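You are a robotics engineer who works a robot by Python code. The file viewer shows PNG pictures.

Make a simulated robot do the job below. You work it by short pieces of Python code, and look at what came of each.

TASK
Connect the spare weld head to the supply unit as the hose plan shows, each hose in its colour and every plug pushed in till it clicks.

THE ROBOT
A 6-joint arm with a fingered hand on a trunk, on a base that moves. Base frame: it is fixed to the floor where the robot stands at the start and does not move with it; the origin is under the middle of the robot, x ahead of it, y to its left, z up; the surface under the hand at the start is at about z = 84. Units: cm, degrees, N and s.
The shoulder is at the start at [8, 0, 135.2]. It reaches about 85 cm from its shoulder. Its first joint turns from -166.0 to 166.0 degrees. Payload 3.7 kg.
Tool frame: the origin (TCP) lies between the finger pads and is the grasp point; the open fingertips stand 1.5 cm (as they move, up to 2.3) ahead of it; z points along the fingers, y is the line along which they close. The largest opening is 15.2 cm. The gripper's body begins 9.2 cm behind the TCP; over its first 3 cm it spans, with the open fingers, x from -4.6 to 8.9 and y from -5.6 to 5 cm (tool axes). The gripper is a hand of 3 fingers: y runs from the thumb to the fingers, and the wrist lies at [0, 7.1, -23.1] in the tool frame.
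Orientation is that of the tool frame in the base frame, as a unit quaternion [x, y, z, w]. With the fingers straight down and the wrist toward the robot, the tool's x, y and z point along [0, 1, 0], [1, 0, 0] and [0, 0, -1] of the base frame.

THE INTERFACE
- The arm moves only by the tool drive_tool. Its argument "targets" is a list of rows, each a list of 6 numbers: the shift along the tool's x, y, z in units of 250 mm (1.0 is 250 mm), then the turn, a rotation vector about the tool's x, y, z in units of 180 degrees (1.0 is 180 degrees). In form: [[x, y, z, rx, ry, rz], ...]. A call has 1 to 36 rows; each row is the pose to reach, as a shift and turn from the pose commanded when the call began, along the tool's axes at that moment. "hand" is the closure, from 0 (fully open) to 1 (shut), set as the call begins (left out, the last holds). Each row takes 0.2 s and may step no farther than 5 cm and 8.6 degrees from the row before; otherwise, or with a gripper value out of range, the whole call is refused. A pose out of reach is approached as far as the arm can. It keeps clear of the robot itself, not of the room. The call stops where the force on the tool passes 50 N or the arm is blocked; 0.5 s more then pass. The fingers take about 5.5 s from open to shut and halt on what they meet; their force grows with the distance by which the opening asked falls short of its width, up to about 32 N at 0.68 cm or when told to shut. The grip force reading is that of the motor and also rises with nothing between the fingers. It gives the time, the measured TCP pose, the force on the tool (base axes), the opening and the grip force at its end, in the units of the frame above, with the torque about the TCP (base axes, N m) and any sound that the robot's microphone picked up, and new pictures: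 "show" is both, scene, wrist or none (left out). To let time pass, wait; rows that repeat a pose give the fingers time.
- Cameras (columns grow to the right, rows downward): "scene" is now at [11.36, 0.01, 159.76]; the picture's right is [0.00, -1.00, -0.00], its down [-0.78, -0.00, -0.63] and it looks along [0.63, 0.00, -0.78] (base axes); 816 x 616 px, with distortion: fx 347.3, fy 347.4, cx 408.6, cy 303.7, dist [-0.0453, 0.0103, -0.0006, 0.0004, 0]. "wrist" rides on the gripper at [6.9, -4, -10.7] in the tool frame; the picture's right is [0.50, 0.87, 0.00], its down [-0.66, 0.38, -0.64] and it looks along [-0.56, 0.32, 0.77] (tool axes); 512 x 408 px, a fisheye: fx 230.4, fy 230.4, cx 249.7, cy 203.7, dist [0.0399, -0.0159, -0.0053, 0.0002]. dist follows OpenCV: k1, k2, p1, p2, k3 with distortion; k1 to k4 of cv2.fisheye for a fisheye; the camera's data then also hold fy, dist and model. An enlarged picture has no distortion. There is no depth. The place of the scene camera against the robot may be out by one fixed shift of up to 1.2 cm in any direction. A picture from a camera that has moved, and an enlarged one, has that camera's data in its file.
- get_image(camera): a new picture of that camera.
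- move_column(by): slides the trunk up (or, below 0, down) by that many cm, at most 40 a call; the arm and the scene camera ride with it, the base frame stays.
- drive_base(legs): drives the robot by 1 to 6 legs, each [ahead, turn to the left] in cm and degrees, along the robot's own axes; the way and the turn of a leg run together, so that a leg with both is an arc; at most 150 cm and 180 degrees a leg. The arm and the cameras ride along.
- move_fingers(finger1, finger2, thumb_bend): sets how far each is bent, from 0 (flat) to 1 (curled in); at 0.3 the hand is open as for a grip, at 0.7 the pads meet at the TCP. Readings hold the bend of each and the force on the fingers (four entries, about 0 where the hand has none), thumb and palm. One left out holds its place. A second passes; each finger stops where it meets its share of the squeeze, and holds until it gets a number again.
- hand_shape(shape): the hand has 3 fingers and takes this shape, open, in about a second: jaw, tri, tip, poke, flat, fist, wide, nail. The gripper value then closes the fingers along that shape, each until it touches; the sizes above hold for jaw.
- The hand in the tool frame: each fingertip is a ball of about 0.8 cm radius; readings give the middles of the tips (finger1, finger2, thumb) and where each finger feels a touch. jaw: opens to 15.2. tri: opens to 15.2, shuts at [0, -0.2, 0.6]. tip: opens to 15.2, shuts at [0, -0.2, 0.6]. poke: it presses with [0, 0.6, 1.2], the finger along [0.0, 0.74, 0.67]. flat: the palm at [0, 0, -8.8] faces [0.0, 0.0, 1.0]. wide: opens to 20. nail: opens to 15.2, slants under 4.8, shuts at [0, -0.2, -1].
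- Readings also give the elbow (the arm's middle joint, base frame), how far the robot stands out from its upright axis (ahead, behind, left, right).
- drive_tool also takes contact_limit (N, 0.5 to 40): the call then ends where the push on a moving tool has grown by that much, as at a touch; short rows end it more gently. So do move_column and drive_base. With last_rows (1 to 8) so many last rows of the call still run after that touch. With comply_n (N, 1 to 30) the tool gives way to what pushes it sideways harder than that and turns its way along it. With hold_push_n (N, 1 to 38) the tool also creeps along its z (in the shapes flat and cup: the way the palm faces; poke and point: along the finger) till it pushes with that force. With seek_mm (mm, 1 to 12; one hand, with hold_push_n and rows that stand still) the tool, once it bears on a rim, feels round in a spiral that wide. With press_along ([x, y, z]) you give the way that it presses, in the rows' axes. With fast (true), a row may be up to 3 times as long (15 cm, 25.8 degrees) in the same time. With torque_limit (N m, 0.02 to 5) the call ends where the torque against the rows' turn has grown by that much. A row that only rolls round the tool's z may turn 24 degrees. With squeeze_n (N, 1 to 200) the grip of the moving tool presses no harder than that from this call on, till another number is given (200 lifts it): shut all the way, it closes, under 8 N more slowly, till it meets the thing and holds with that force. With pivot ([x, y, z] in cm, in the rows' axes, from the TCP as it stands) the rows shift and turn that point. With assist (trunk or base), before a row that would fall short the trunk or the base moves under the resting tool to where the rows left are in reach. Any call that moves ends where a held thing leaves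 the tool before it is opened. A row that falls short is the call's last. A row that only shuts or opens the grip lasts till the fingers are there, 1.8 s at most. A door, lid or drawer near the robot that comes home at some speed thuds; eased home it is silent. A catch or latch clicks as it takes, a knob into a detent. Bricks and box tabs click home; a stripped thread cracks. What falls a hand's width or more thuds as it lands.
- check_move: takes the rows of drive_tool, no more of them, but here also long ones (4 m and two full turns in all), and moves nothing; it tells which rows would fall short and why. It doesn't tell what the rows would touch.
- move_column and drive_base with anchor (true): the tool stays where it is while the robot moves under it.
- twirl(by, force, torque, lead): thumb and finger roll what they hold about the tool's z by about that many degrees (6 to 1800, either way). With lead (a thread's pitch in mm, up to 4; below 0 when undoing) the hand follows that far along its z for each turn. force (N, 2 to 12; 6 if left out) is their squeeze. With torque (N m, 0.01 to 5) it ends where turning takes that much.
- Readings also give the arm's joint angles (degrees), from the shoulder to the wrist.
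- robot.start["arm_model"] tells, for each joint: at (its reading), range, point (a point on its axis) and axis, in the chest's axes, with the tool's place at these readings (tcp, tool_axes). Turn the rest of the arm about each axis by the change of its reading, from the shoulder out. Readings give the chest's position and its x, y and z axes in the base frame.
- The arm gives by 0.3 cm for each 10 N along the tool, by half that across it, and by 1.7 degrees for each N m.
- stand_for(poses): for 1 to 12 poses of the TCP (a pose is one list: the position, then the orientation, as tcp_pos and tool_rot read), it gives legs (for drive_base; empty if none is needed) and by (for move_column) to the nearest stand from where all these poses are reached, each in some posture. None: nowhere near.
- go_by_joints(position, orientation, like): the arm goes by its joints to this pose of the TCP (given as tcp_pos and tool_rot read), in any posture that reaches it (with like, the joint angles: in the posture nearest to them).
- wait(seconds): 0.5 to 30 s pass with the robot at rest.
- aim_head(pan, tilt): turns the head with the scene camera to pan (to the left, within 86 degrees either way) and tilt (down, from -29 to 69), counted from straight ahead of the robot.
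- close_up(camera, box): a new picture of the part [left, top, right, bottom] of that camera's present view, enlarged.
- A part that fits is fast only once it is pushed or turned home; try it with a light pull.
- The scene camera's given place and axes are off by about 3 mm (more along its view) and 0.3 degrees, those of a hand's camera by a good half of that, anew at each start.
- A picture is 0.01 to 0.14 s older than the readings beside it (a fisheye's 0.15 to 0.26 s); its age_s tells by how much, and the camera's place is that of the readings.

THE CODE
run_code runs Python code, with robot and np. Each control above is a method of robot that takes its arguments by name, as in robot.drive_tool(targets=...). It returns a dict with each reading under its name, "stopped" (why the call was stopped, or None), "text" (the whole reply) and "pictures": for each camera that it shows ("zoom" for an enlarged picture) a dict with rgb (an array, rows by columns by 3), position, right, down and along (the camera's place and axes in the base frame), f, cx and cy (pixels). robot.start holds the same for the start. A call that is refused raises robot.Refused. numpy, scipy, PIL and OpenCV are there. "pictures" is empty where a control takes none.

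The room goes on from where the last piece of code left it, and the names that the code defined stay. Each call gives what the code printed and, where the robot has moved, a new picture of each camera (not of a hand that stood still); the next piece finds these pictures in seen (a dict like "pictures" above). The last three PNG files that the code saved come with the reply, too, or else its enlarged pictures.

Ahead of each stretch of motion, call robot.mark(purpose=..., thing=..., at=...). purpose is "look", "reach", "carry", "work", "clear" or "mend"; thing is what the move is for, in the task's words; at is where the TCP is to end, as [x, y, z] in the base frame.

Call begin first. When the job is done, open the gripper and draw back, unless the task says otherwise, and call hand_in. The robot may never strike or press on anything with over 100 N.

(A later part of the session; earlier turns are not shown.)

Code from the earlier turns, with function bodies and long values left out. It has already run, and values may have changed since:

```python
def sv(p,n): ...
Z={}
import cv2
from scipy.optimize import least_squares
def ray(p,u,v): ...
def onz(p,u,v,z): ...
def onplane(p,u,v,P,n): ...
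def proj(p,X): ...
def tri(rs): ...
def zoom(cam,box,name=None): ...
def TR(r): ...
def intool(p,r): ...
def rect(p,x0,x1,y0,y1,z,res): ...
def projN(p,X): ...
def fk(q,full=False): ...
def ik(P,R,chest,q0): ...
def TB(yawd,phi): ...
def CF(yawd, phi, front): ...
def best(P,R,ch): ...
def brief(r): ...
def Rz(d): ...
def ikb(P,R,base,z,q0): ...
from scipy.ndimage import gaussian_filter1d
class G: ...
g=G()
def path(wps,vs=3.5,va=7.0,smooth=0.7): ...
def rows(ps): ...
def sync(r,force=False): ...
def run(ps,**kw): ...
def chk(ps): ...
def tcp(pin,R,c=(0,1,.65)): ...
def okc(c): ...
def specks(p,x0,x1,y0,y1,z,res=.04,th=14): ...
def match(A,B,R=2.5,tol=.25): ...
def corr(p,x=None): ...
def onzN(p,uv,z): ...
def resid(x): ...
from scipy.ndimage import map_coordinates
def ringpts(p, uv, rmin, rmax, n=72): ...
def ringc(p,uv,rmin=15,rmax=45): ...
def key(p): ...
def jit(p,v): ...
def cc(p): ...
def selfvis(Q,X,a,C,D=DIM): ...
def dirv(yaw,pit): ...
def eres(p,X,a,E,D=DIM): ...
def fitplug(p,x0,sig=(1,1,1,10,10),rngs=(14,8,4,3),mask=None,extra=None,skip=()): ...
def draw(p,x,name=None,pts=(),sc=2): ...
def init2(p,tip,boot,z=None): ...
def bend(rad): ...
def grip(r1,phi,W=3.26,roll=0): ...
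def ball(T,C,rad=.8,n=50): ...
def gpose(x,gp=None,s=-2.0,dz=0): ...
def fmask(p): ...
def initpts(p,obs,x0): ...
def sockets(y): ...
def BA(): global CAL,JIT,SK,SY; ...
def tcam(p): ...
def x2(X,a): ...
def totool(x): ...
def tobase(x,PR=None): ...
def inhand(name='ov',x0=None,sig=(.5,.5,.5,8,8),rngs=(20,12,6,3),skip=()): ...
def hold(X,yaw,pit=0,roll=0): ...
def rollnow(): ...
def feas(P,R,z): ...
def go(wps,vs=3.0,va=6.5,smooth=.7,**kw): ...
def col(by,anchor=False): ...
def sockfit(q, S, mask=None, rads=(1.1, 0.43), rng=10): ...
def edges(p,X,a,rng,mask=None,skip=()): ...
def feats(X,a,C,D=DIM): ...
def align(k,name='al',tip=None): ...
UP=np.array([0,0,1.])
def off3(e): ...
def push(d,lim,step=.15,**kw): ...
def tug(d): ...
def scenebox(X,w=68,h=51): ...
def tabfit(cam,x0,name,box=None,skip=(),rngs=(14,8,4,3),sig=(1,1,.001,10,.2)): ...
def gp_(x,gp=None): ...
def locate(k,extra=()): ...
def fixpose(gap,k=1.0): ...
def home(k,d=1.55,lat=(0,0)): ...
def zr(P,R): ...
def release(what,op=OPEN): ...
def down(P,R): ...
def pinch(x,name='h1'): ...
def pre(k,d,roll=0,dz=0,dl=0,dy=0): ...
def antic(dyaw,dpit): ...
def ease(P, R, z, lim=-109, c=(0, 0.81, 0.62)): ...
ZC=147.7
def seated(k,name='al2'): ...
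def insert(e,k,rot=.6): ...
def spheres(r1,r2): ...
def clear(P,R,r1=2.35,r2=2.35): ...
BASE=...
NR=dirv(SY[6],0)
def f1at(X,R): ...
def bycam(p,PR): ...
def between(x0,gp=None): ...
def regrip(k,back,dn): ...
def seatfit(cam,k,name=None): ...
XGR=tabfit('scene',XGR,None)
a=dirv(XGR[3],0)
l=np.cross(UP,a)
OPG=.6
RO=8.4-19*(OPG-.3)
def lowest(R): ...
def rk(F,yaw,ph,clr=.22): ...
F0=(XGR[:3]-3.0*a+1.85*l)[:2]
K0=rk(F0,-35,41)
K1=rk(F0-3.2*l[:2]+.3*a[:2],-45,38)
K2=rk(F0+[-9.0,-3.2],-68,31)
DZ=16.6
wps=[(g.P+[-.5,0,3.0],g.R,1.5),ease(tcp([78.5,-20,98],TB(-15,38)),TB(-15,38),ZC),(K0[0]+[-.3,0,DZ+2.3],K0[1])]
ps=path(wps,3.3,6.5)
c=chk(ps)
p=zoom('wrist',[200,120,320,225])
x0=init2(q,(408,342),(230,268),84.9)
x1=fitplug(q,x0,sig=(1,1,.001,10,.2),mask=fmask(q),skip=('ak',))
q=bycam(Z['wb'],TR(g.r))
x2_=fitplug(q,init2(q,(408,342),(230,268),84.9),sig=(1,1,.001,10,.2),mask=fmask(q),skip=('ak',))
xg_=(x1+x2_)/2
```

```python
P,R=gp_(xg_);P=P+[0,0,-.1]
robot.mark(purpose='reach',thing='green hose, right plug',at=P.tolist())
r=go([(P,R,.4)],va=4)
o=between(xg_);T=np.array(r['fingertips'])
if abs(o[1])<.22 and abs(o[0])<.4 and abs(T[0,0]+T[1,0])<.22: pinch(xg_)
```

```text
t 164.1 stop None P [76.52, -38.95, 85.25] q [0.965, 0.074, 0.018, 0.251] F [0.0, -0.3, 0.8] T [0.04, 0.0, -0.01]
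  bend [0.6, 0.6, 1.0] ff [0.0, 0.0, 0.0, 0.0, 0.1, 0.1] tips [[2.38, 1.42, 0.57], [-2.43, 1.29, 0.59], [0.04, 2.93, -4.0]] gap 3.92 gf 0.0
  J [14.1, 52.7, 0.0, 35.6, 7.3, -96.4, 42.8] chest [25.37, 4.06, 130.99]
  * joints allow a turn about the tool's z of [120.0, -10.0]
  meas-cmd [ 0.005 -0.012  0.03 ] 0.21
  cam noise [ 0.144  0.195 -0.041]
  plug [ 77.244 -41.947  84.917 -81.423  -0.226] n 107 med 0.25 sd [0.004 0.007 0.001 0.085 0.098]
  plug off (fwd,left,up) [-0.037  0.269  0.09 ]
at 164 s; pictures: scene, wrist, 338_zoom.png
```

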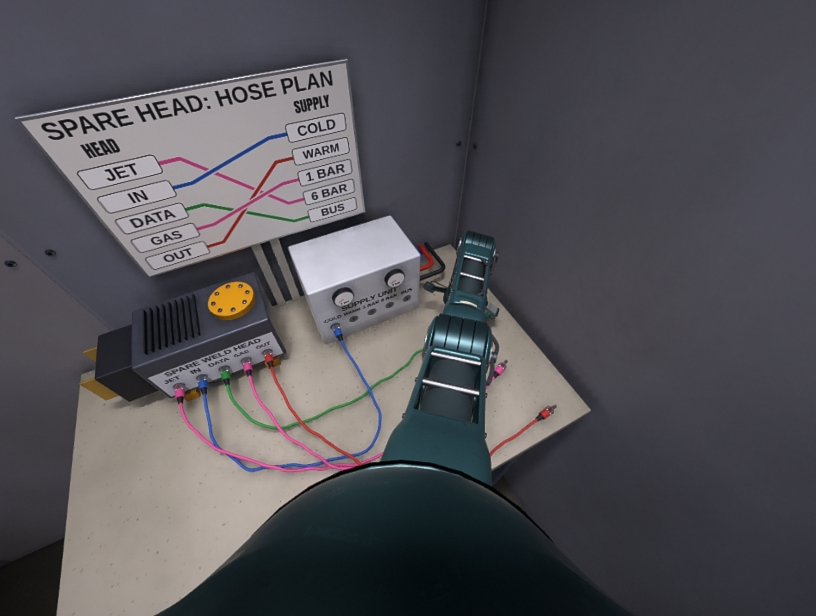

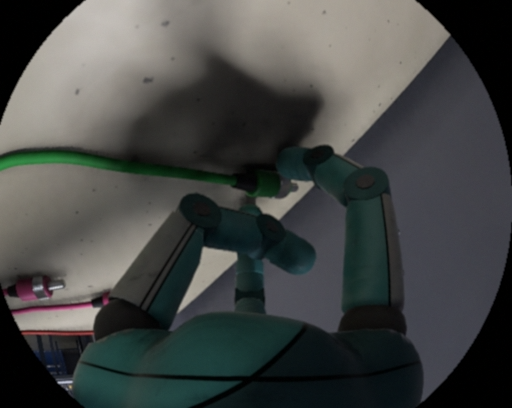

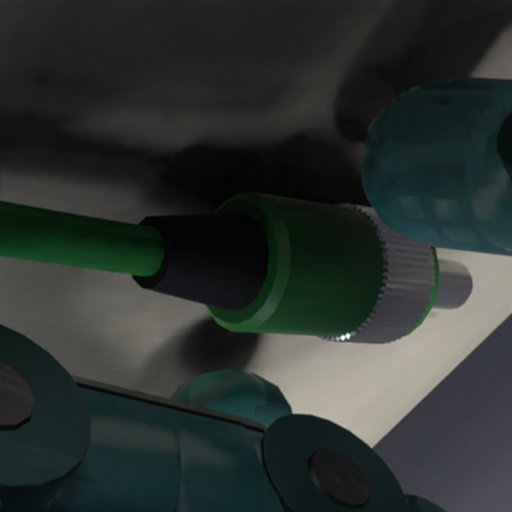

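```python
l=np.cross(UP,dirv(xg_[3],0))
r=go([(g.P+.18*l-.06*UP,g.R,.2)]);xg_[:3]+=.2*l
pinch(xg_)
```

```text
t 164.6 stop None P [76.62, -38.89, 85.23] q [0.965, 0.074, 0.017, 0.249] F [-0.2, 0.0, -0.4] T [-0.01, 0.01, 0.03]
  bend [0.6, 0.6, 1.0] ff [0.1, 0.0, 0.1, 0.0, 0.1, 0.0] tips [[2.38, 1.42, 0.57], [-2.43, 1.29, 0.59], [-0.03, 2.84, -3.95]] gap 3.91 gf 0.1
  J [14.0, 53.0, 0.0, 34.7, 7.3, -95.9, 42.8] chest [25.36, 4.05, 130.99]
  * joints allow a turn about the tool's z of [120.0, -10.0]
  meas-cmd [-0.073  0.021  0.07 ] 0.25
t 165.5 stop None P [76.81, -38.9, 85.4] q [0.965, 0.074, 0.02, 0.252] F [0.1, 0.7, 5.4] T [-0.05, 0.03, 0.0]
  bend [0.64, 0.66, 1.0] ff [11.7, 12.1, 0.0, 0.1, 0.1, 0.1] tips [[1.49, 0.86, 0.82], [-1.26, 0.61, 0.79], [0.04, 2.95, -4.09]] gap 3.99 gf 11.6
  J [13.9, 53.2, 0.0, 34.6, 7.3, -95.7, 42.8] chest [25.31, 4.11, 130.99]
  * mean force [0.4, -0.48, 1.98]
  * touch [[1.07, 0.84, 0.99], [-0.88, 0.7, 0.87], None]
  meas-cmd [0.117 0.011 0.24 ] 0.31
  plug [-0.013  2.358  1.936 92.77  29.408] n 70 med 0.23 sd [0.008 0.008 0.013 0.148 0.114]
   tips [-1.915 -2.031] mid [-1.973  0.049  0.186] touch [array([-1.831,  1.008,  0.054]), array([-1.93 , -0.946,  0.136])]
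   base [ 77.257 -41.87   84.865 -83.623  -0.163]
at 166 s; pictures: scene, wrist, h1.png
```

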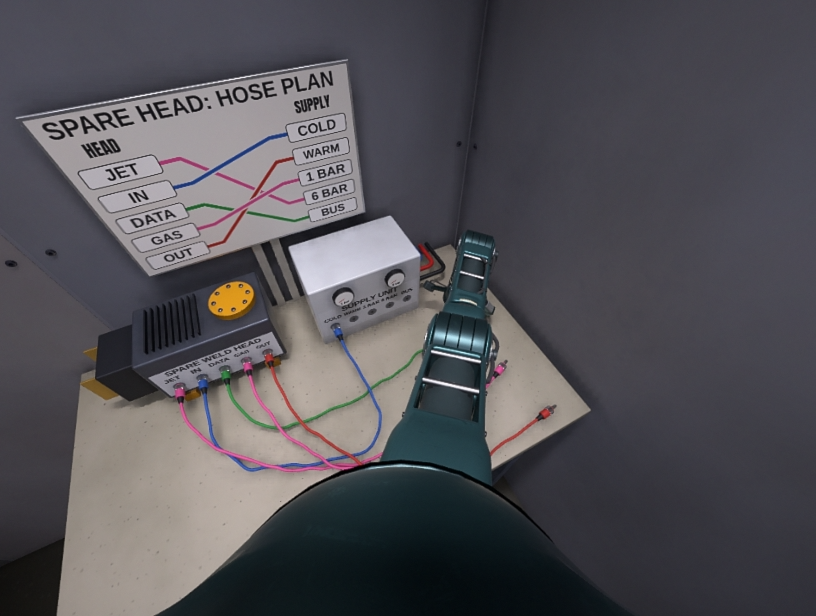

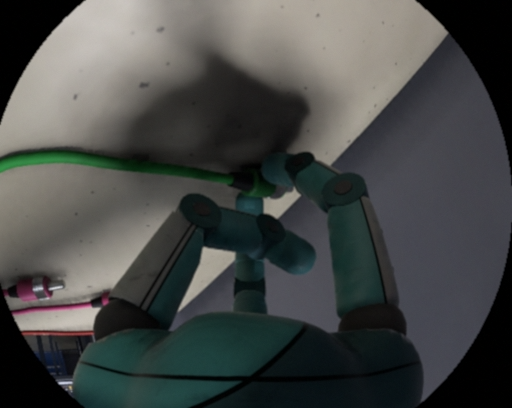

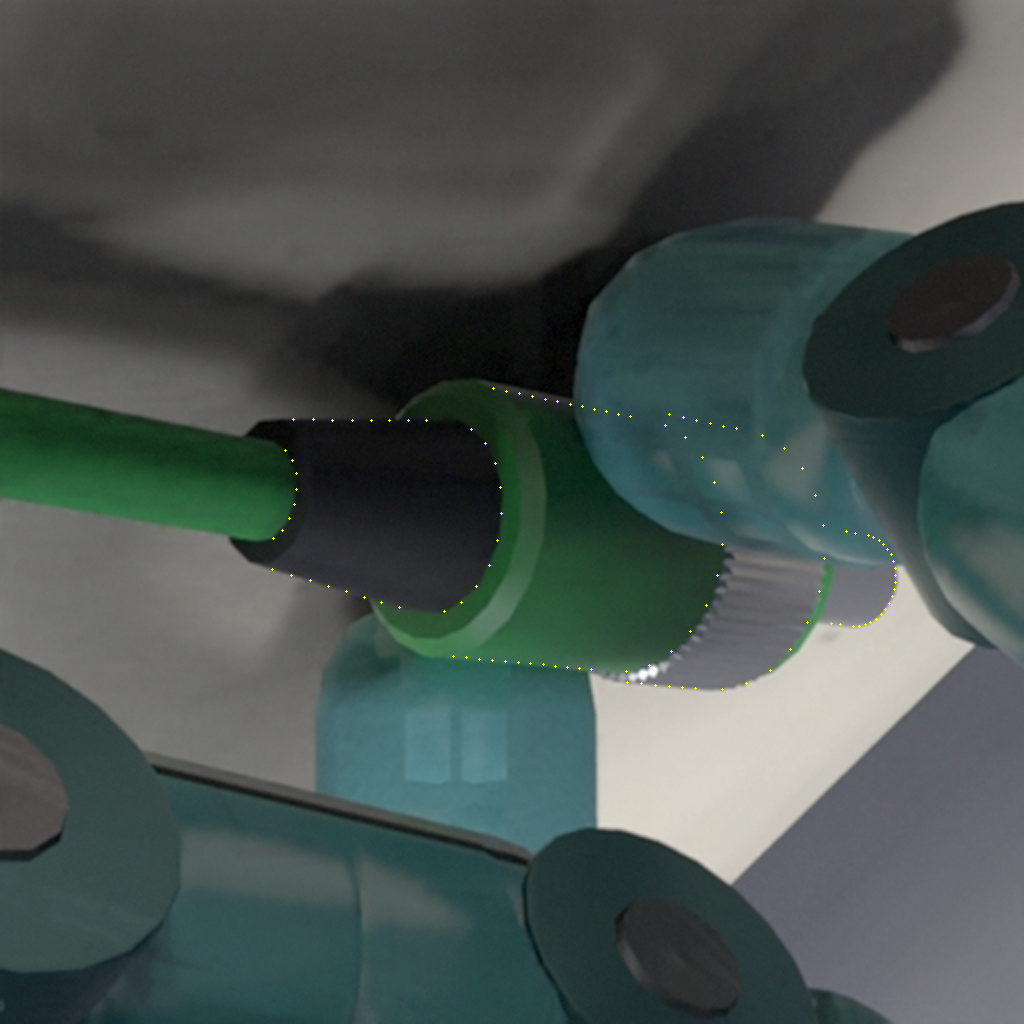

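```python
antic(-.5,-2.5);BIAS=np.array([.02,-.02,0.02])
robot.mark(purpose='carry',thing='green hose plug to BUS on the supply unit',at=pre('BUS',.5)[0].tolist())
col(12.6);ZC2=143.5
wps=[ease(*hold([76,-34,94],-45),ZC2),ease(*pre('BUS',3.2,0,.3,-1.5,-8),ZC2,-112),pre('BUS',1.0)+(1.0,),pre('BUS',.5)+(.2,)]
cl=min(clear(P,R,1.6,1.6).min() for P,R in path(wps,3,6.5));print(cl);assert cl>.8
r=go(wps)
inhand(None,skip=('ak',));locate('BUS',('B6','WARM'));align('BUS','al1')
```

```text
t 167.5 stop None P [76.6, -38.9, 97.57] q [0.965, 0.075, 0.018, 0.25] F [0.5, 0.1, -0.4] T [-0.01, 0.02, -0.01]
  bend [0.64, 0.66, 1.0] ff [10.7, 10.7, 0.0, 0.0, 0.1, 0.1] tips [[1.61, 0.87, 0.83], [-1.1, 0.64, 0.78], [-0.01, 2.95, -3.98]] gap 3.99 gf 11.2
  J [14.0, 53.3, 0.0, 33.9, 7.3, -95.4, 42.6] chest [25.35, 4.05, 143.68]
  * touch [[1.04, 0.91, 0.89], [-0.77, 0.72, 0.72], None]
  meas-cmd [-0.093  0.011 -0.19 ] 0.25
  lean 8
1.6
t 172.1 stop None P [79.53, -23.03, 90.69] q [0.662, 0.713, 0.163, 0.163] F [-0.6, 0.4, -1.2] T [-0.01, 0.0, 0.02]
  bend [0.64, 0.66, 0.99] ff [10.8, 10.9, 0.0, 0.1, 0.1, 0.1] tips [[1.61, 0.87, 0.83], [-1.1, 0.64, 0.78], [0.02, 2.9, -3.96]] gap 4.01 gf 10.6
  J [4.2, 35.9, 0.0, 53.8, -8.1, -100.4, -33.4] chest [25.36, 4.05, 143.68]
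  * touch [[1.0, 0.86, 0.88], [-0.51, 0.71, 0.79], None]
  * joints allow a turn about the tool's z of [210.0, -130.0]
  meas-cmd [-0.114  0.1    0.083] 0.26
  plug [ 0.059  2.307  1.819 95.221 27.704] n 74 med 0.35 sd [0.008 0.009 0.015 0.151 0.123]
   tips [-1.852 -1.86 ] mid [-1.856  0.054  0.171] touch [array([-1.789,  0.806,  0.122]), array([-1.841, -0.712,  0.196])]
   base [ 82.398 -22.779  90.098  -0.618  -1.079]
  sock [-0.107  0.024  0.963  0.292] 58 1.0
  sock [-0.046 -0.107  1.105  0.436] 120 0.5
  sock [-0.087 -0.145  1.105  0.437] 120 0.37
  jit [ 0.012  0.057  0.082  0.248 -0.007 -0.02 ] res [0.082 0.047 0.019]
  tip px [429.058 293.833] tool by cam - reading [ 0.213  0.064 -0.121] - cmd [ 0.098  0.163 -0.037]
  sock [-0.012  0.095  0.96   0.284] 57 1.01
  socket - tip (gap, left, up) [ 0.522 -0.188  0.198] yaw err -2.66 pitch -1.11
at 172 s; pictures: scene, wrist, al1.png
```

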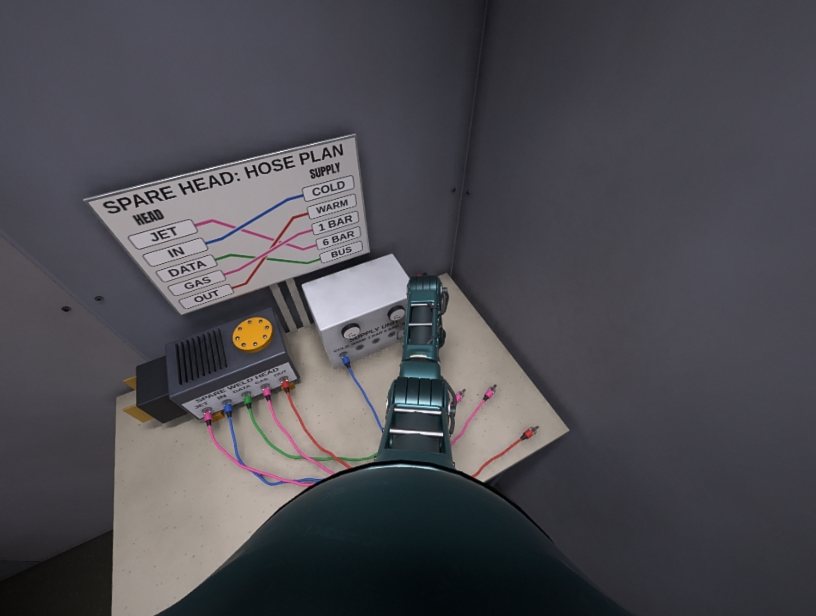

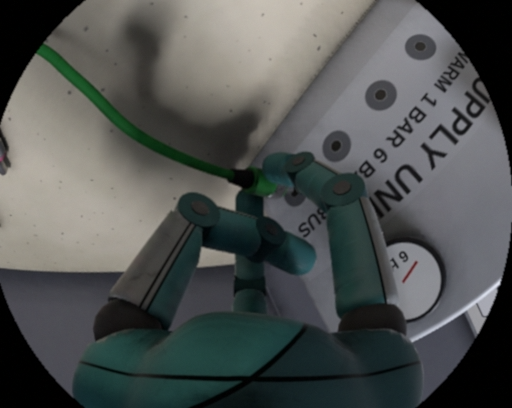

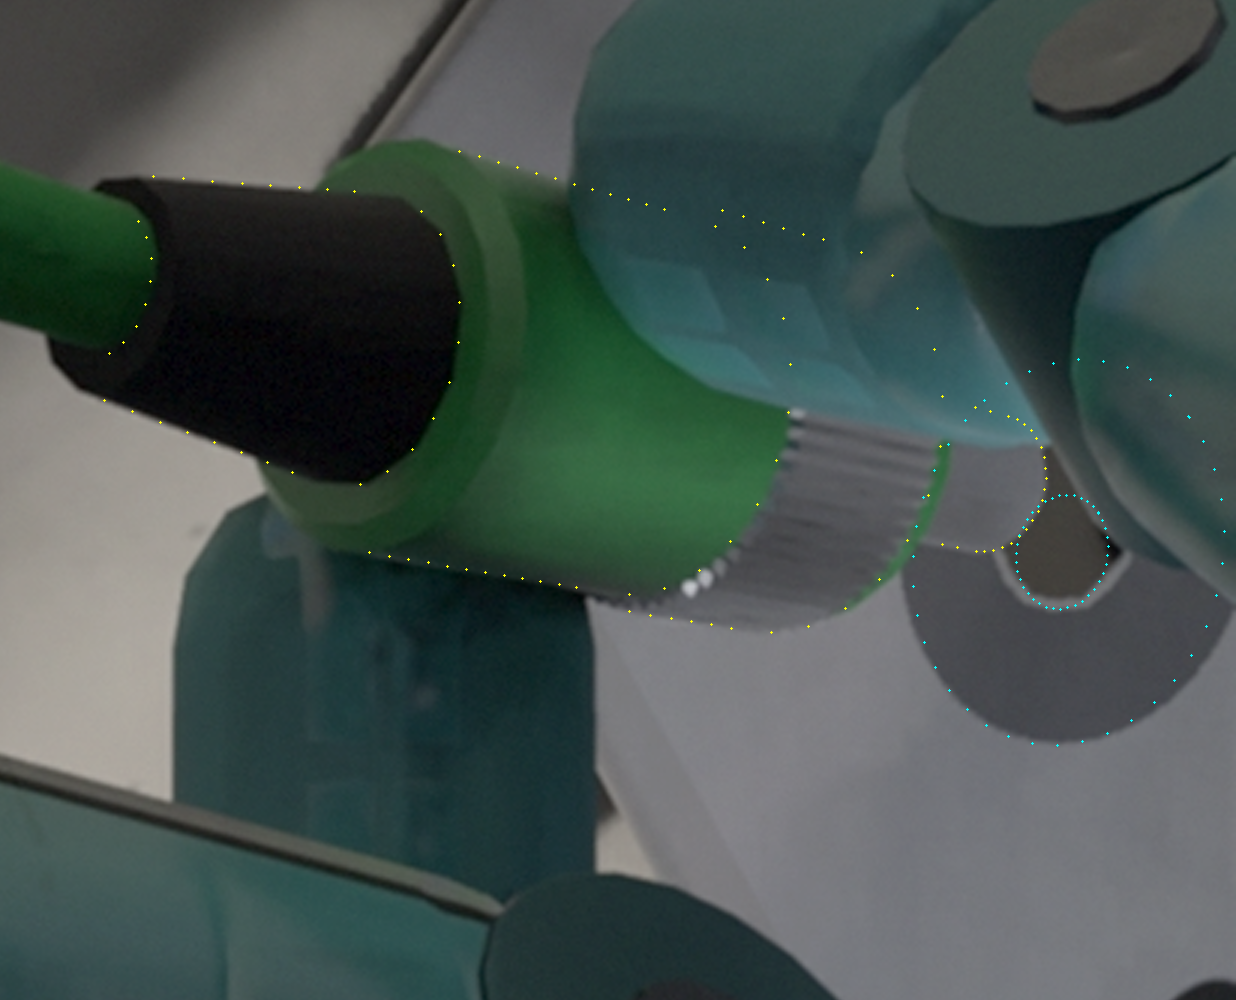

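```python
def sockfit(q,S,mask=None,rads=(1.112,.438),rng=10):
    l=np.cross([0,0,1.],NR);up=np.array([0,0,1.]);gr=cv2.GaussianBlur(q['rgb'].astype('f4').mean(2),(0,0),.8);H,W=gr.shape
    y=np.zeros(2)
    def pt(y,k,t,dr=0): return S+y[0]*l+y[1]*up+(rads[k]+dr)*(np.cos(t)*l+np.sin(t)*up)
    for rg in (rng,min(rng,7),4,3):
        E=[]
        for k in(0,1):
            for t in np.linspace(0,2*np.pi,90 if k==0 else 40,endpoint=False):
                u=projN(q,pt(y,k,t));n=projN(q,pt(y,k,t,.01))-u;n/=np.linalg.norm(n)
                if not(3<u[0]<W-4 and 3<u[1]<H-4) or (mask is not None and mask[int(u[1]),int(u[0])]): continue
                kk=np.arange(-rg-3,rg+3.01,.25);v=map_coordinates(gr,[u[1]+kk*n[1],u[0]+kk*n[0]],order=1,mode='nearest')
                d=np.gradient(gaussian_filter1d(v,2))*12 if k==0 else v-np.maximum(np.roll(v,12),np.roll(v,-12))
                j=d[12:-12].argmax()+12
                if d[j]>8 and 12<j<len(kk)-13: E.append((k,t,u+kk[j]*n,n))
        s=least_squares(lambda y:np.r_[[(projN(q,pt(y,k,t))-u)@n for k,t,u,n in E],y*.1],y,loss='cauchy',f_scale=max(.7,rg/4));y=s.x
    print('  sock',y,len(E),round(float(np.median(np.abs(s.fun))),2))
    return projN(q,S+y[0]*l+y[1]*up),[pt(y,k,t) for k in(0,1) for t in np.linspace(0,6.28,40)],S+y[0]*l+y[1]*up
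locate('BUS',('B6','WARM'));align('BUS','al1')
```

```text
sock [ 0.027 -0.071] 50 0.24
  sock [-0.046 -0.106] 130 0.5
  sock [-0.098 -0.126] 130 0.42
  jit [-0.11   0.048  0.167  0.064 -0.006 -0.045] res [0.024 0.016 0.011]
  tip px [429.058 293.833] tool by cam - reading [ 0.088  0.026 -0.015] - cmd [-0.027  0.126  0.068]
  sock [0.014 0.029] 51 0.2
  socket - tip (gap, left, up) [ 0.649 -0.124  0.027] yaw err -2.69 pitch -1.11
at 172 s; pictures: al1.png
```

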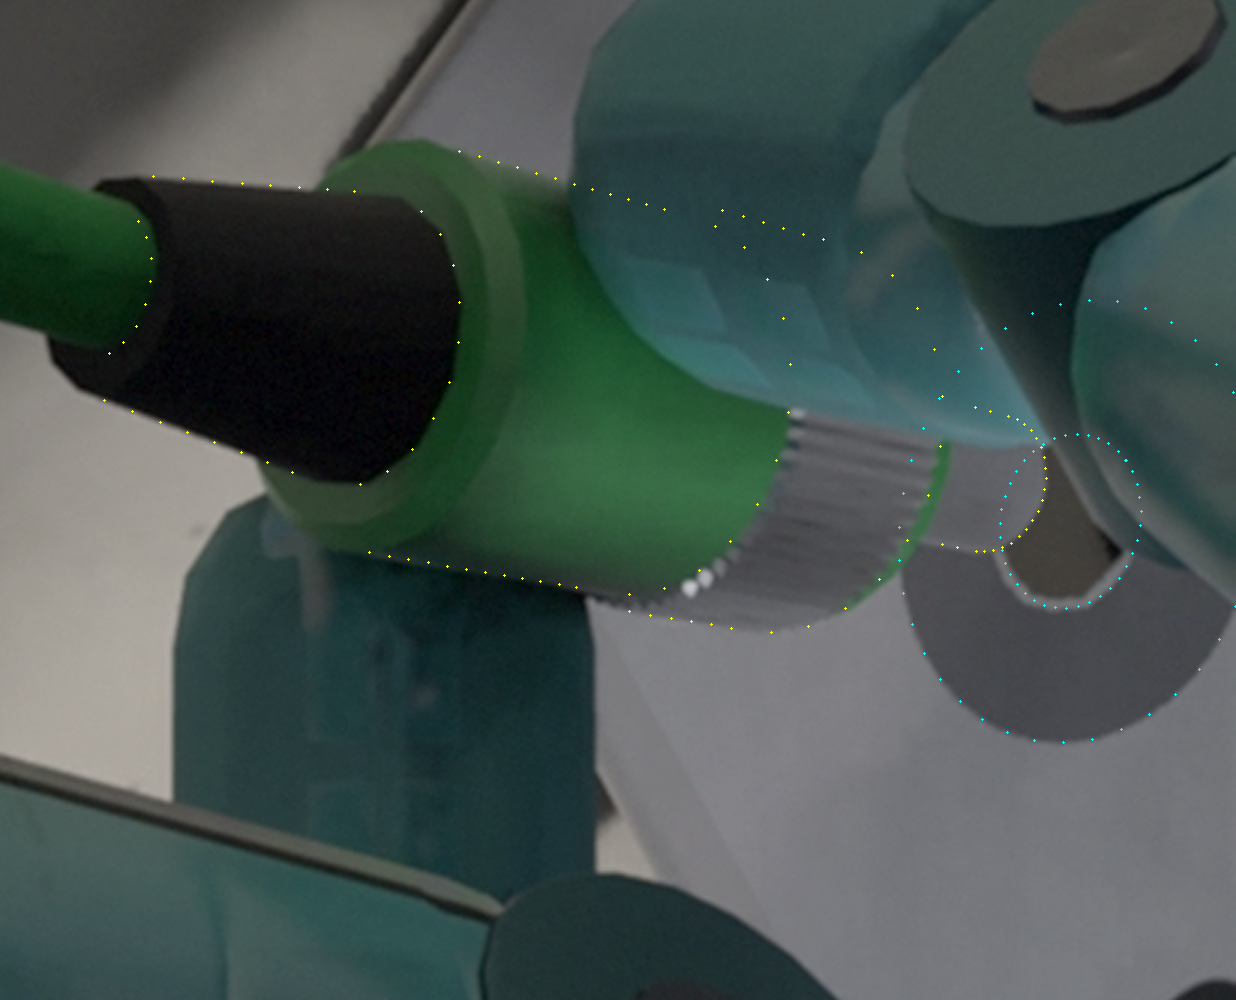

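```python
robot.mark(purpose='work',thing='green hose plug into BUS',at=[float(v) for v in g.P+1.9*NR])
insert([.65,-.11,.05],'BUS')
```

```text
t 174.6 stop None P [80.68, -23.21, 90.55] q [0.652, 0.721, 0.17, 0.163] F [-6.0, 0.5, -0.1] T [0.03, 0.02, 0.02]
  bend [0.64, 0.67, 1.0] ff [12.8, 12.2, 0.0, 0.0, 0.0, 0.0] tips [[1.61, 0.87, 0.83], [-1.1, 0.64, 0.78], [0.02, 2.9, -3.96]] gap 4.01 gf 12.2
  J [4.1, 38.7, 0.0, 48.1, -7.9, -97.0, -34.5] chest [25.29, 4.04, 143.7]
  * touch [[1.0, 0.91, 0.89], [-0.59, 0.68, 0.75], None]
  * joints allow a turn about the tool's z of [210.0, -130.0]
  meas-cmd [-0.419  0.1   -0.058] 0.44
  depth 0.5
  plug [ 0.08   2.293  1.839 94.539 27.773] n 59 med 0.37 sd [0.013 0.017 0.018 0.43  0.321]
   tips [-1.832 -1.869] mid [-1.85   0.053  0.194] touch [array([-1.726,  0.808,  0.163]), array([-1.883, -0.795,  0.239])]
   base [ 83.54  -22.859  89.963   1.545  -0.563]
  tip px [429.555 290.848] tool by cam - reading [-0.04  -0.098 -0.034] - cmd [-0.458  0.001 -0.091]
  sock [-0.062 -0.126] 46 0.22
  socket - tip (gap, left, up) [-0.36  -0.014  0.013] yaw err -0.49 pitch -0.58
  pin depth by picture 0.32
t 176.5 stop None P [81.74, -23.23, 90.55] q [0.653, 0.721, 0.168, 0.16] F [-13.3, 0.0, 1.5] T [-0.02, 0.06, 0.1]
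  bend [0.64, 0.67, 1.0] ff [15.7, 15.5, 0.0, 0.1, 0.0, 0.0] tips [[1.61, 0.87, 0.83], [-1.09, 0.7, 0.69], [-0.04, 2.9, -3.98]] gap 3.99 gf 15.5
  J [3.3, 42.7, 0.0, 40.0, -7.9, -93.6, -33.3] chest [25.04, 4.13, 143.65]
  * touch [[0.97, 0.92, 0.9], [-0.66, 0.73, 0.85], None]
  * joints allow a turn about the tool's z of [40.0, -130.0]
  * heard snap
  meas-cmd [-0.958  0.026 -0.058] 0.84
  went 1.6 of 1.6
t 177.9 stop None P [81.44, -23.36, 90.65] q [0.651, 0.72, 0.171, 0.166] F [1.2, -0.4, 0.7] T [-0.01, 0.0, -0.01]
  bend [0.64, 0.66, 1.0] ff [10.6, 11.0, 0.0, 0.0, 0.0, 0.1] tips [[1.61, 0.87, 0.83], [-1.22, 0.68, 0.91], [-0.04, 2.9, -3.98]] gap 4.0 gf 10.7
  J [3.7, 40.2, 0.0, 45.4, -7.7, -95.5, -33.9] chest [25.51, 4.14, 143.68]
  * mean force [0.39, -0.03, -0.01]
  * touch [[1.03, 0.89, 0.9], [-0.63, 0.63, 0.81], None]
  * joints allow a turn about the tool's z of [210.0, -130.0]
  meas-cmd [ 0.006 -0.062  0.042] 0.13
  plug [ 0.009  2.357  1.917 94.941 27.207] n 57 med 0.26 sd [0.011 0.014 0.015 0.309 0.285]
   tips [-1.937 -1.852] mid [-1.894  0.049  0.203] touch [array([-1.843,  0.891,  0.196]), array([-1.987, -0.785,  0.223])]
   base [ 84.403 -23.074  90.042   1.144   0.352]
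  tip px [429.469 293.88 ] tool by cam - reading [0.091 0.209 0.063] - cmd [0.096 0.147 0.105]
  sock [0.012 0.03 ] 33 0.23
  socket - tip (gap, left, up) [-1.354  0.008 -0.017] yaw err -0.85 pitch 0.19
  pin depth by picture 1.32
at 178 s; pictures: scene, wrist, al2.png
```

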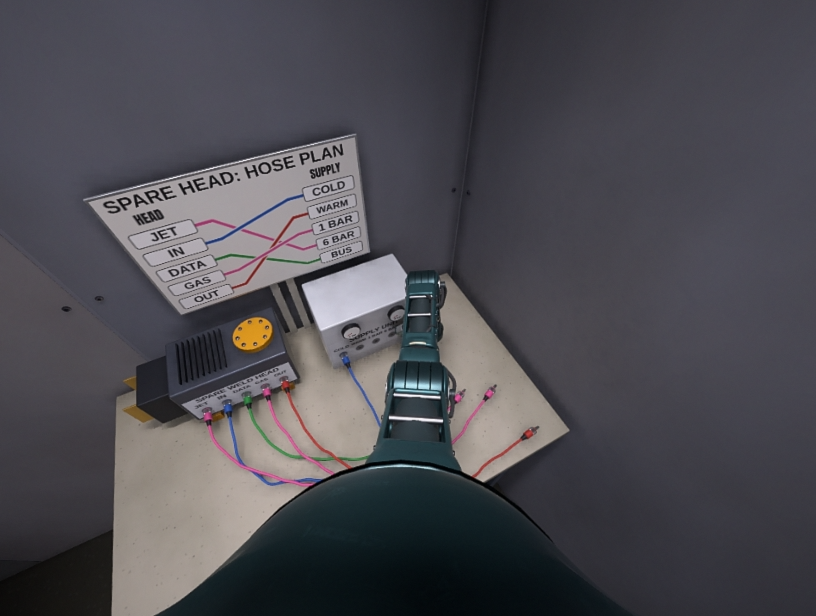

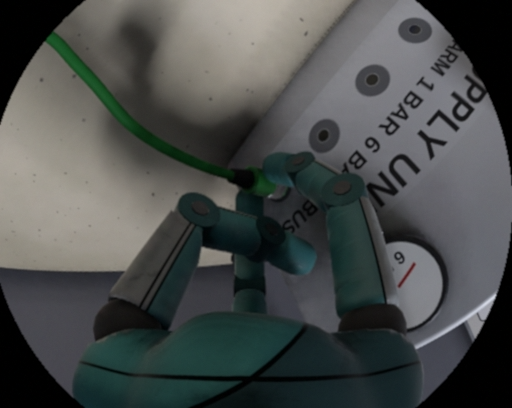

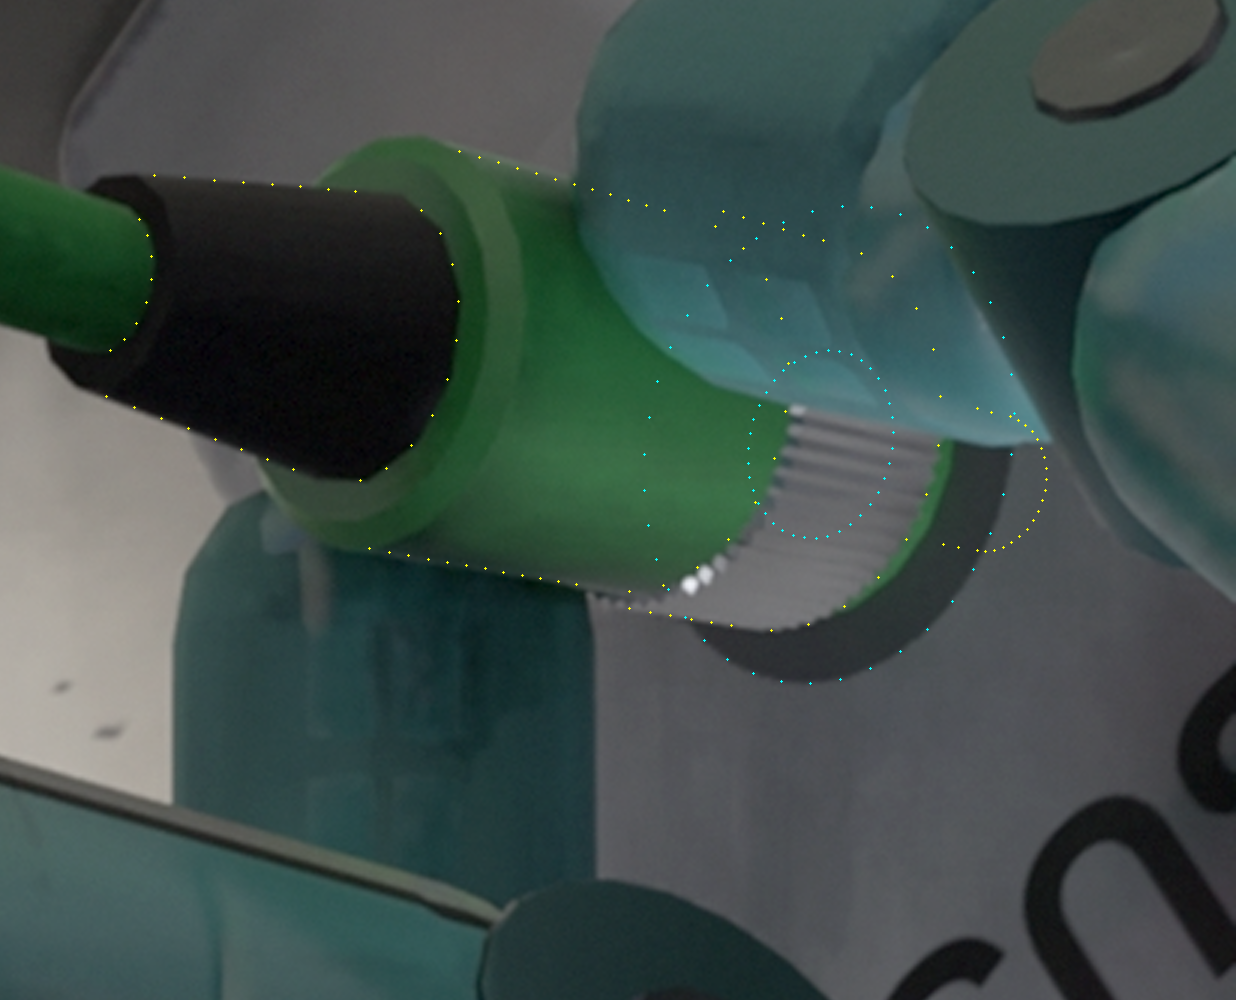

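```python
p=zoom('scene',[420,350,580,470],'rest');Z['rest']=p
```

```text
at 178 s; pictures: rest.png
```

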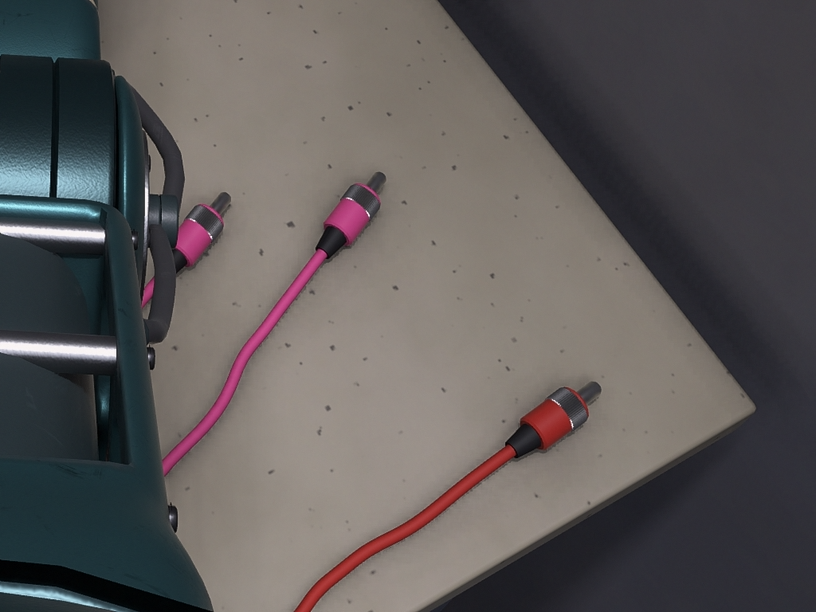

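```python
robot.mark(purpose='work',thing='light pull on the green plug in BUS',at=[float(v) for v in g.P-.3*NR])
r=tug(.3);seated('BUS')
q=cc(Z['rest'])
XP1=tabfit('scene',init2(q,(226,196),(172,268)),'t1')
XP2=tabfit('scene',init2(q,(381,176),(322,252)),'t2')
XR=tabfit('scene',init2(q,(598,386),(510,450)),'t3')
print(XP1,XP2,XR)
q=cc(Z['pr3']);print(init2(q,(383,121),(276,79)),init2(q,(461,185),(359,198)),init2(q,(564,528),(437,499)))
```

```text
t 178.6 stop None P [81.5, -23.29, 90.75] q [0.651, 0.721, 0.171, 0.167] F [6.8, -0.2, -1.2] T [-0.03, -0.01, -0.02]
  bend [0.64, 0.66, 1.0] ff [8.7, 8.8, 0.0, 0.0, 0.1, 0.0] tips [[1.61, 0.87, 0.83], [-1.22, 0.68, 0.91], [-0.04, 2.9, -3.98]] gap 4.01 gf 8.7
  J [3.8, 39.5, 0.0, 46.9, -7.7, -96.0, -34.2] chest [25.54, 4.04, 143.72]
  * mean force [6.19, 0.13, -0.36]
  * touch [[1.01, 0.87, 0.97], [-0.64, 0.72, 0.85], None]
  * joints allow a turn about the tool's z of [210.0, -130.0]
  meas-cmd [0.366 0.019 0.142] 0.08
  plug [ 0.005  2.41   1.963 94.906 27.313] n 58 med 0.25 sd [0.011 0.013 0.015 0.309 0.284]
   tips [-2.005 -1.921] mid [-1.963  0.049  0.216] touch [array([-1.895,  0.869,  0.139]), array([-1.957, -0.787,  0.242])]
   base [ 84.531 -23.     90.128   1.232   0.307]
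  tip px [431.771 293.52 ] tool by cam - reading [-0.058  0.127 -0.058] - cmd [0.307 0.146 0.084]
  sock [ 0.004 -0.009] 31 0.03
  socket - tip (gap, left, up) [-1.335 -0.007 -0.033] yaw err -0.62 pitch 0.32
  pin depth by picture 1.33
  plug [ 63.685 -28.693  84.897 -65.645  -0.044] n 89 med 0.23 sd [0.005 0.005 0.001 0.144 0.183]
  plug [ 61.325 -36.555  84.897 -65.544  -0.046] n 115 med 0.2 sd [0.005 0.005 0.001 0.116 0.165]
  plug [ 48.204 -39.738  84.897 -82.382   0.03 ] n 115 med 0.2 sd [0.005 0.005 0.001 0.11  0.161]
[ 63.685 -28.693  84.897 -65.645  -0.044] [ 61.325 -36.555  84.897 -65.544  -0.046] [ 48.204 -39.738  84.897 -82.382   0.03 ]
[ 63.889 -32.827  84.927 -93.634   0.   ] [ 61.327 -36.661  84.927 -65.954   0.   ] [ 48.255 -39.84   84.927 -82.564   0.   ]
at 179 s; pictures: scene, wrist, t1.png, t2.png, t3.png
```

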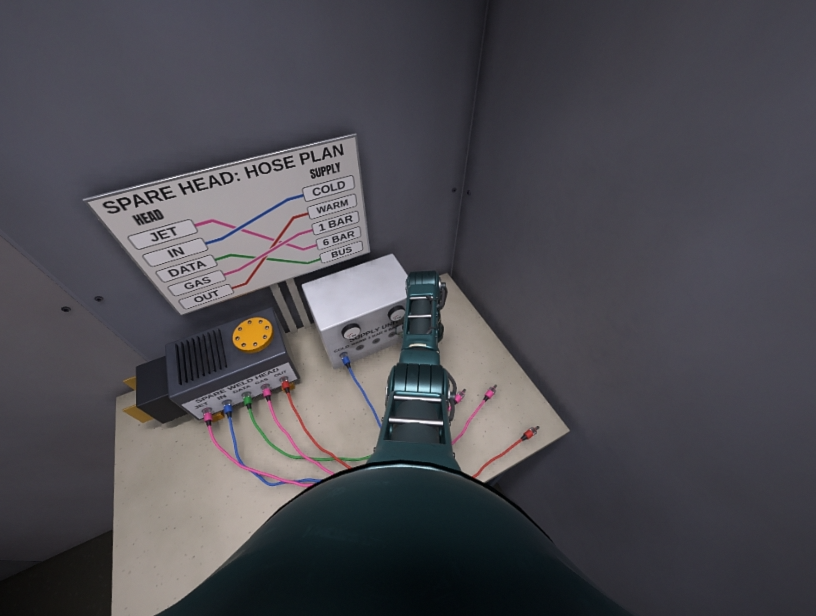

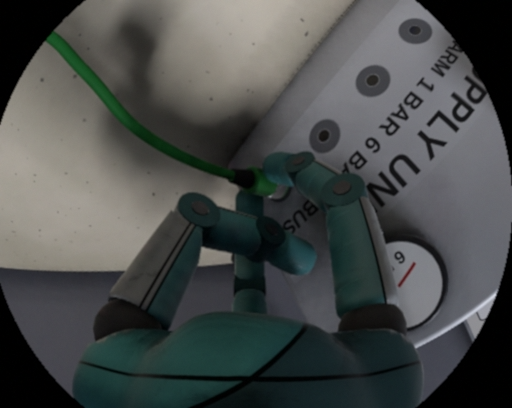

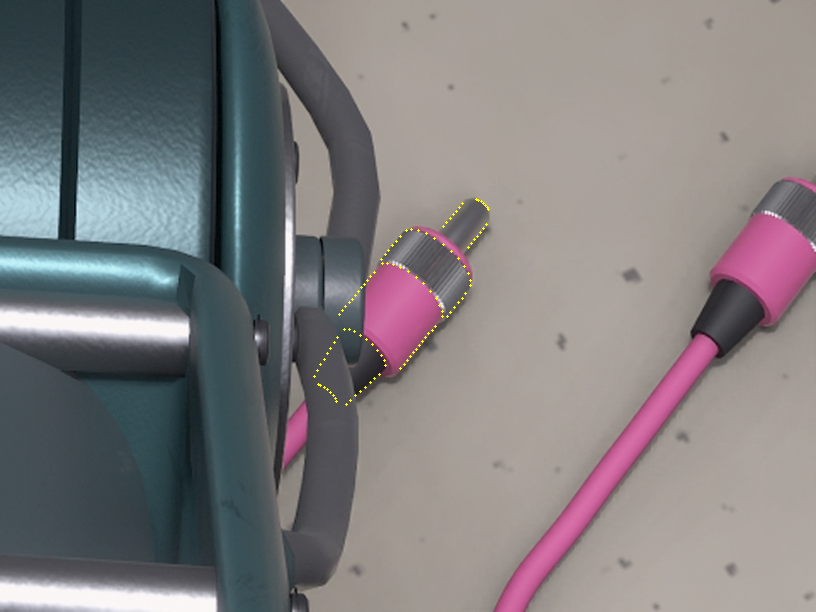

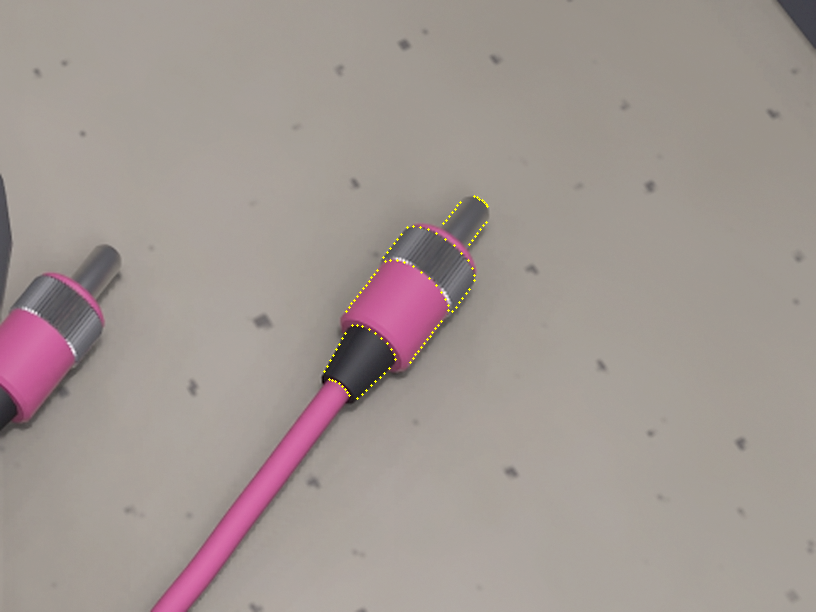

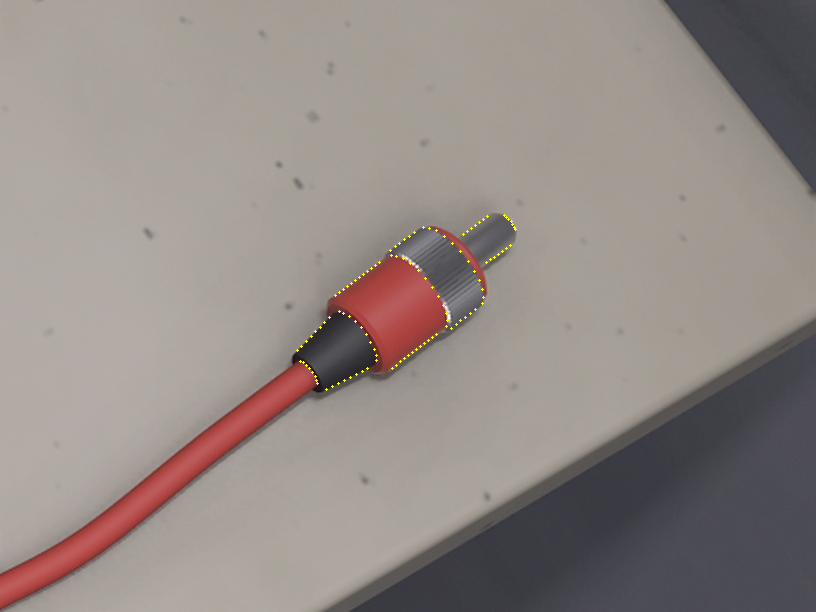

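```python
release('green plug in BUS')
r=col(4.0)
x_=XP1;P,R=gp_(x_);P=P+[0,0,-.1]
print(P, ikb(P,R,BASE,ZC,[0,50,0,70,0,-80,0]))
wps=[ease(tcp([76,-24,94.5],TB(-15,31)),TB(-15,31),ZC),ease(tcp([66,-26.5,92.5],TB(-55,30)),TB(-55,30),ZC)]+down(P,R)
ps=path(wps,3,6.5,.7);print(len(ps),[clear(*p_).min() for p_ in ps]);print(robot.check_move(targets=rows(ps))['text'])
```

```text
t 179.8 stop None P [81.11, -23.29, 90.67] q [0.651, 0.721, 0.171, 0.165] F [0.8, 0.0, -0.3] T [-0.04, 0.0, 0.01]
  bend [0.62, 0.62, 0.99] ff [0.1, 0.0, 0.1, 0.1, 0.0, 0.0] tips [[1.99, 1.05, 0.66], [-2.17, 1.21, 0.74], [-0.05, 2.96, -3.98]] gap 3.86 gf 0.2
  J [3.9, 39.2, 0.0, 47.3, -7.8, -96.5, -34.3] chest [25.35, 4.01, 143.64]
  * mean force [1.5, 0.17, 0.01]
  meas-cmd [-0.024  0.019  0.062] 0.21
t 180.9 stop None P [81.08, -23.3, 94.54] q [0.651, 0.721, 0.171, 0.165] F [-0.3, -0.8, 0.4] T [0.02, 0.03, 0.02]
  bend [0.62, 0.62, 1.0] ff [0.0, 0.1, 0.1, 0.1, 0.0, 0.0] tips [[1.99, 1.14, 0.78], [-2.04, 1.22, 0.64], [-0.05, 2.96, -3.98]] gap 3.86 gf 0.0
  J [3.9, 39.2, 0.0, 47.4, -7.8, -96.5, -34.3] chest [25.42, 4.06, 147.61]
  meas-cmd [-0.054  0.009 -0.068] 0.21
[ 62.403 -25.861  85.22 ] (array([ 13.78 ,  10.578,   0.   ,  73.966,   5.018, -94.343,  27.112]), np.float64(3.1920633787205014e-14))
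  lean 2
18 [np.float64(1.5), np.float64(2.7), np.float64(4.3), np.float64(5.8), np.float64(7.2), np.float64(8.4), np.float64(9.7), np.float64(11.0), np.float64(12.3), np.float64(13.6), np.float64(14.8), np.float64(15.9), np.float64(16.4), np.float64(16.5), np.float64(16.5), np.float64(16.5), np.float64(16.5), np.float64(16.5)]
every row is in reach
fingertips at the last pose, as now bent (base frame): [[64.7, -26.2, 85.2], [61.1, -27.9, 85.2], [62.6, -26.4, 90.1]]
at 181 s; pictures: scene, wrist
```

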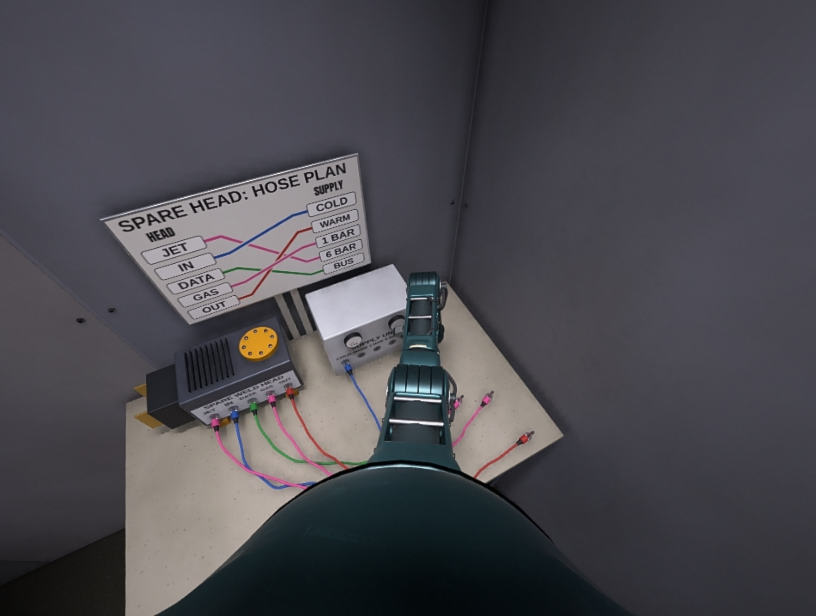

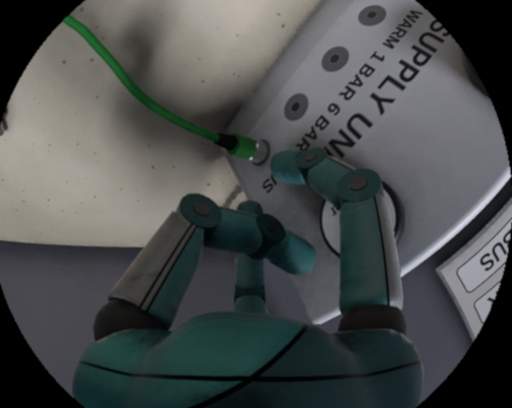

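```python
q=cc(seen['wrist'])
hp=[onz(q,u,v,z) for (u,v,z) in((66,19,84.4),(66,19,86),(100,47,85),(100,47,87))];print(hp)
assert min(np.linalg.norm(h[:2]-[64.7,-26.2]) for h in hp)>3
robot.mark(purpose='reach',thing='free pink plug of the JET hose',at=P.tolist())
r=go(wps);o=between(x_)
```

```text
[array([ 67.918, -20.185,  84.4  ]), array([ 68.281, -19.896,  86.   ]), array([ 71.235, -21.334,  85.   ]), array([ 71.319, -20.826,  87.   ])]
t 184.9 stop None P [62.44, -25.81, 85.29] q [0.947, 0.205, 0.052, 0.243] F [-0.5, 0.3, 0.6] T [0.0, 0.02, 0.01]
  bend [0.62, 0.62, 1.0] ff [0.0, 0.0, 0.0, 0.0, 0.1, 0.0] tips [[1.99, 1.14, 0.78], [-2.04, 1.22, 0.64], [0.04, 2.88, -4.01]] gap 3.87 gf 0.0
  J [13.8, 10.5, 0.0, 74.5, 5.0, -95.0, 27.2] chest [25.38, 4.08, 147.61]
  * joints allow a turn about the tool's z of [130.0, -200.0]
  meas-cmd [0.037 0.051 0.07 ] 0.25
  cam noise [-0.033  0.073 -0.017]
  plug [ 63.648 -28.637  84.905 -66.055  -0.832] n 106 med 0.42 sd [0.003 0.007 0.001 0.106 0.121]
  plug off (fwd,left,up) [-0.035 -0.043  0.038]
at 185 s; pictures: scene, wrist, 378_zoom.png
```

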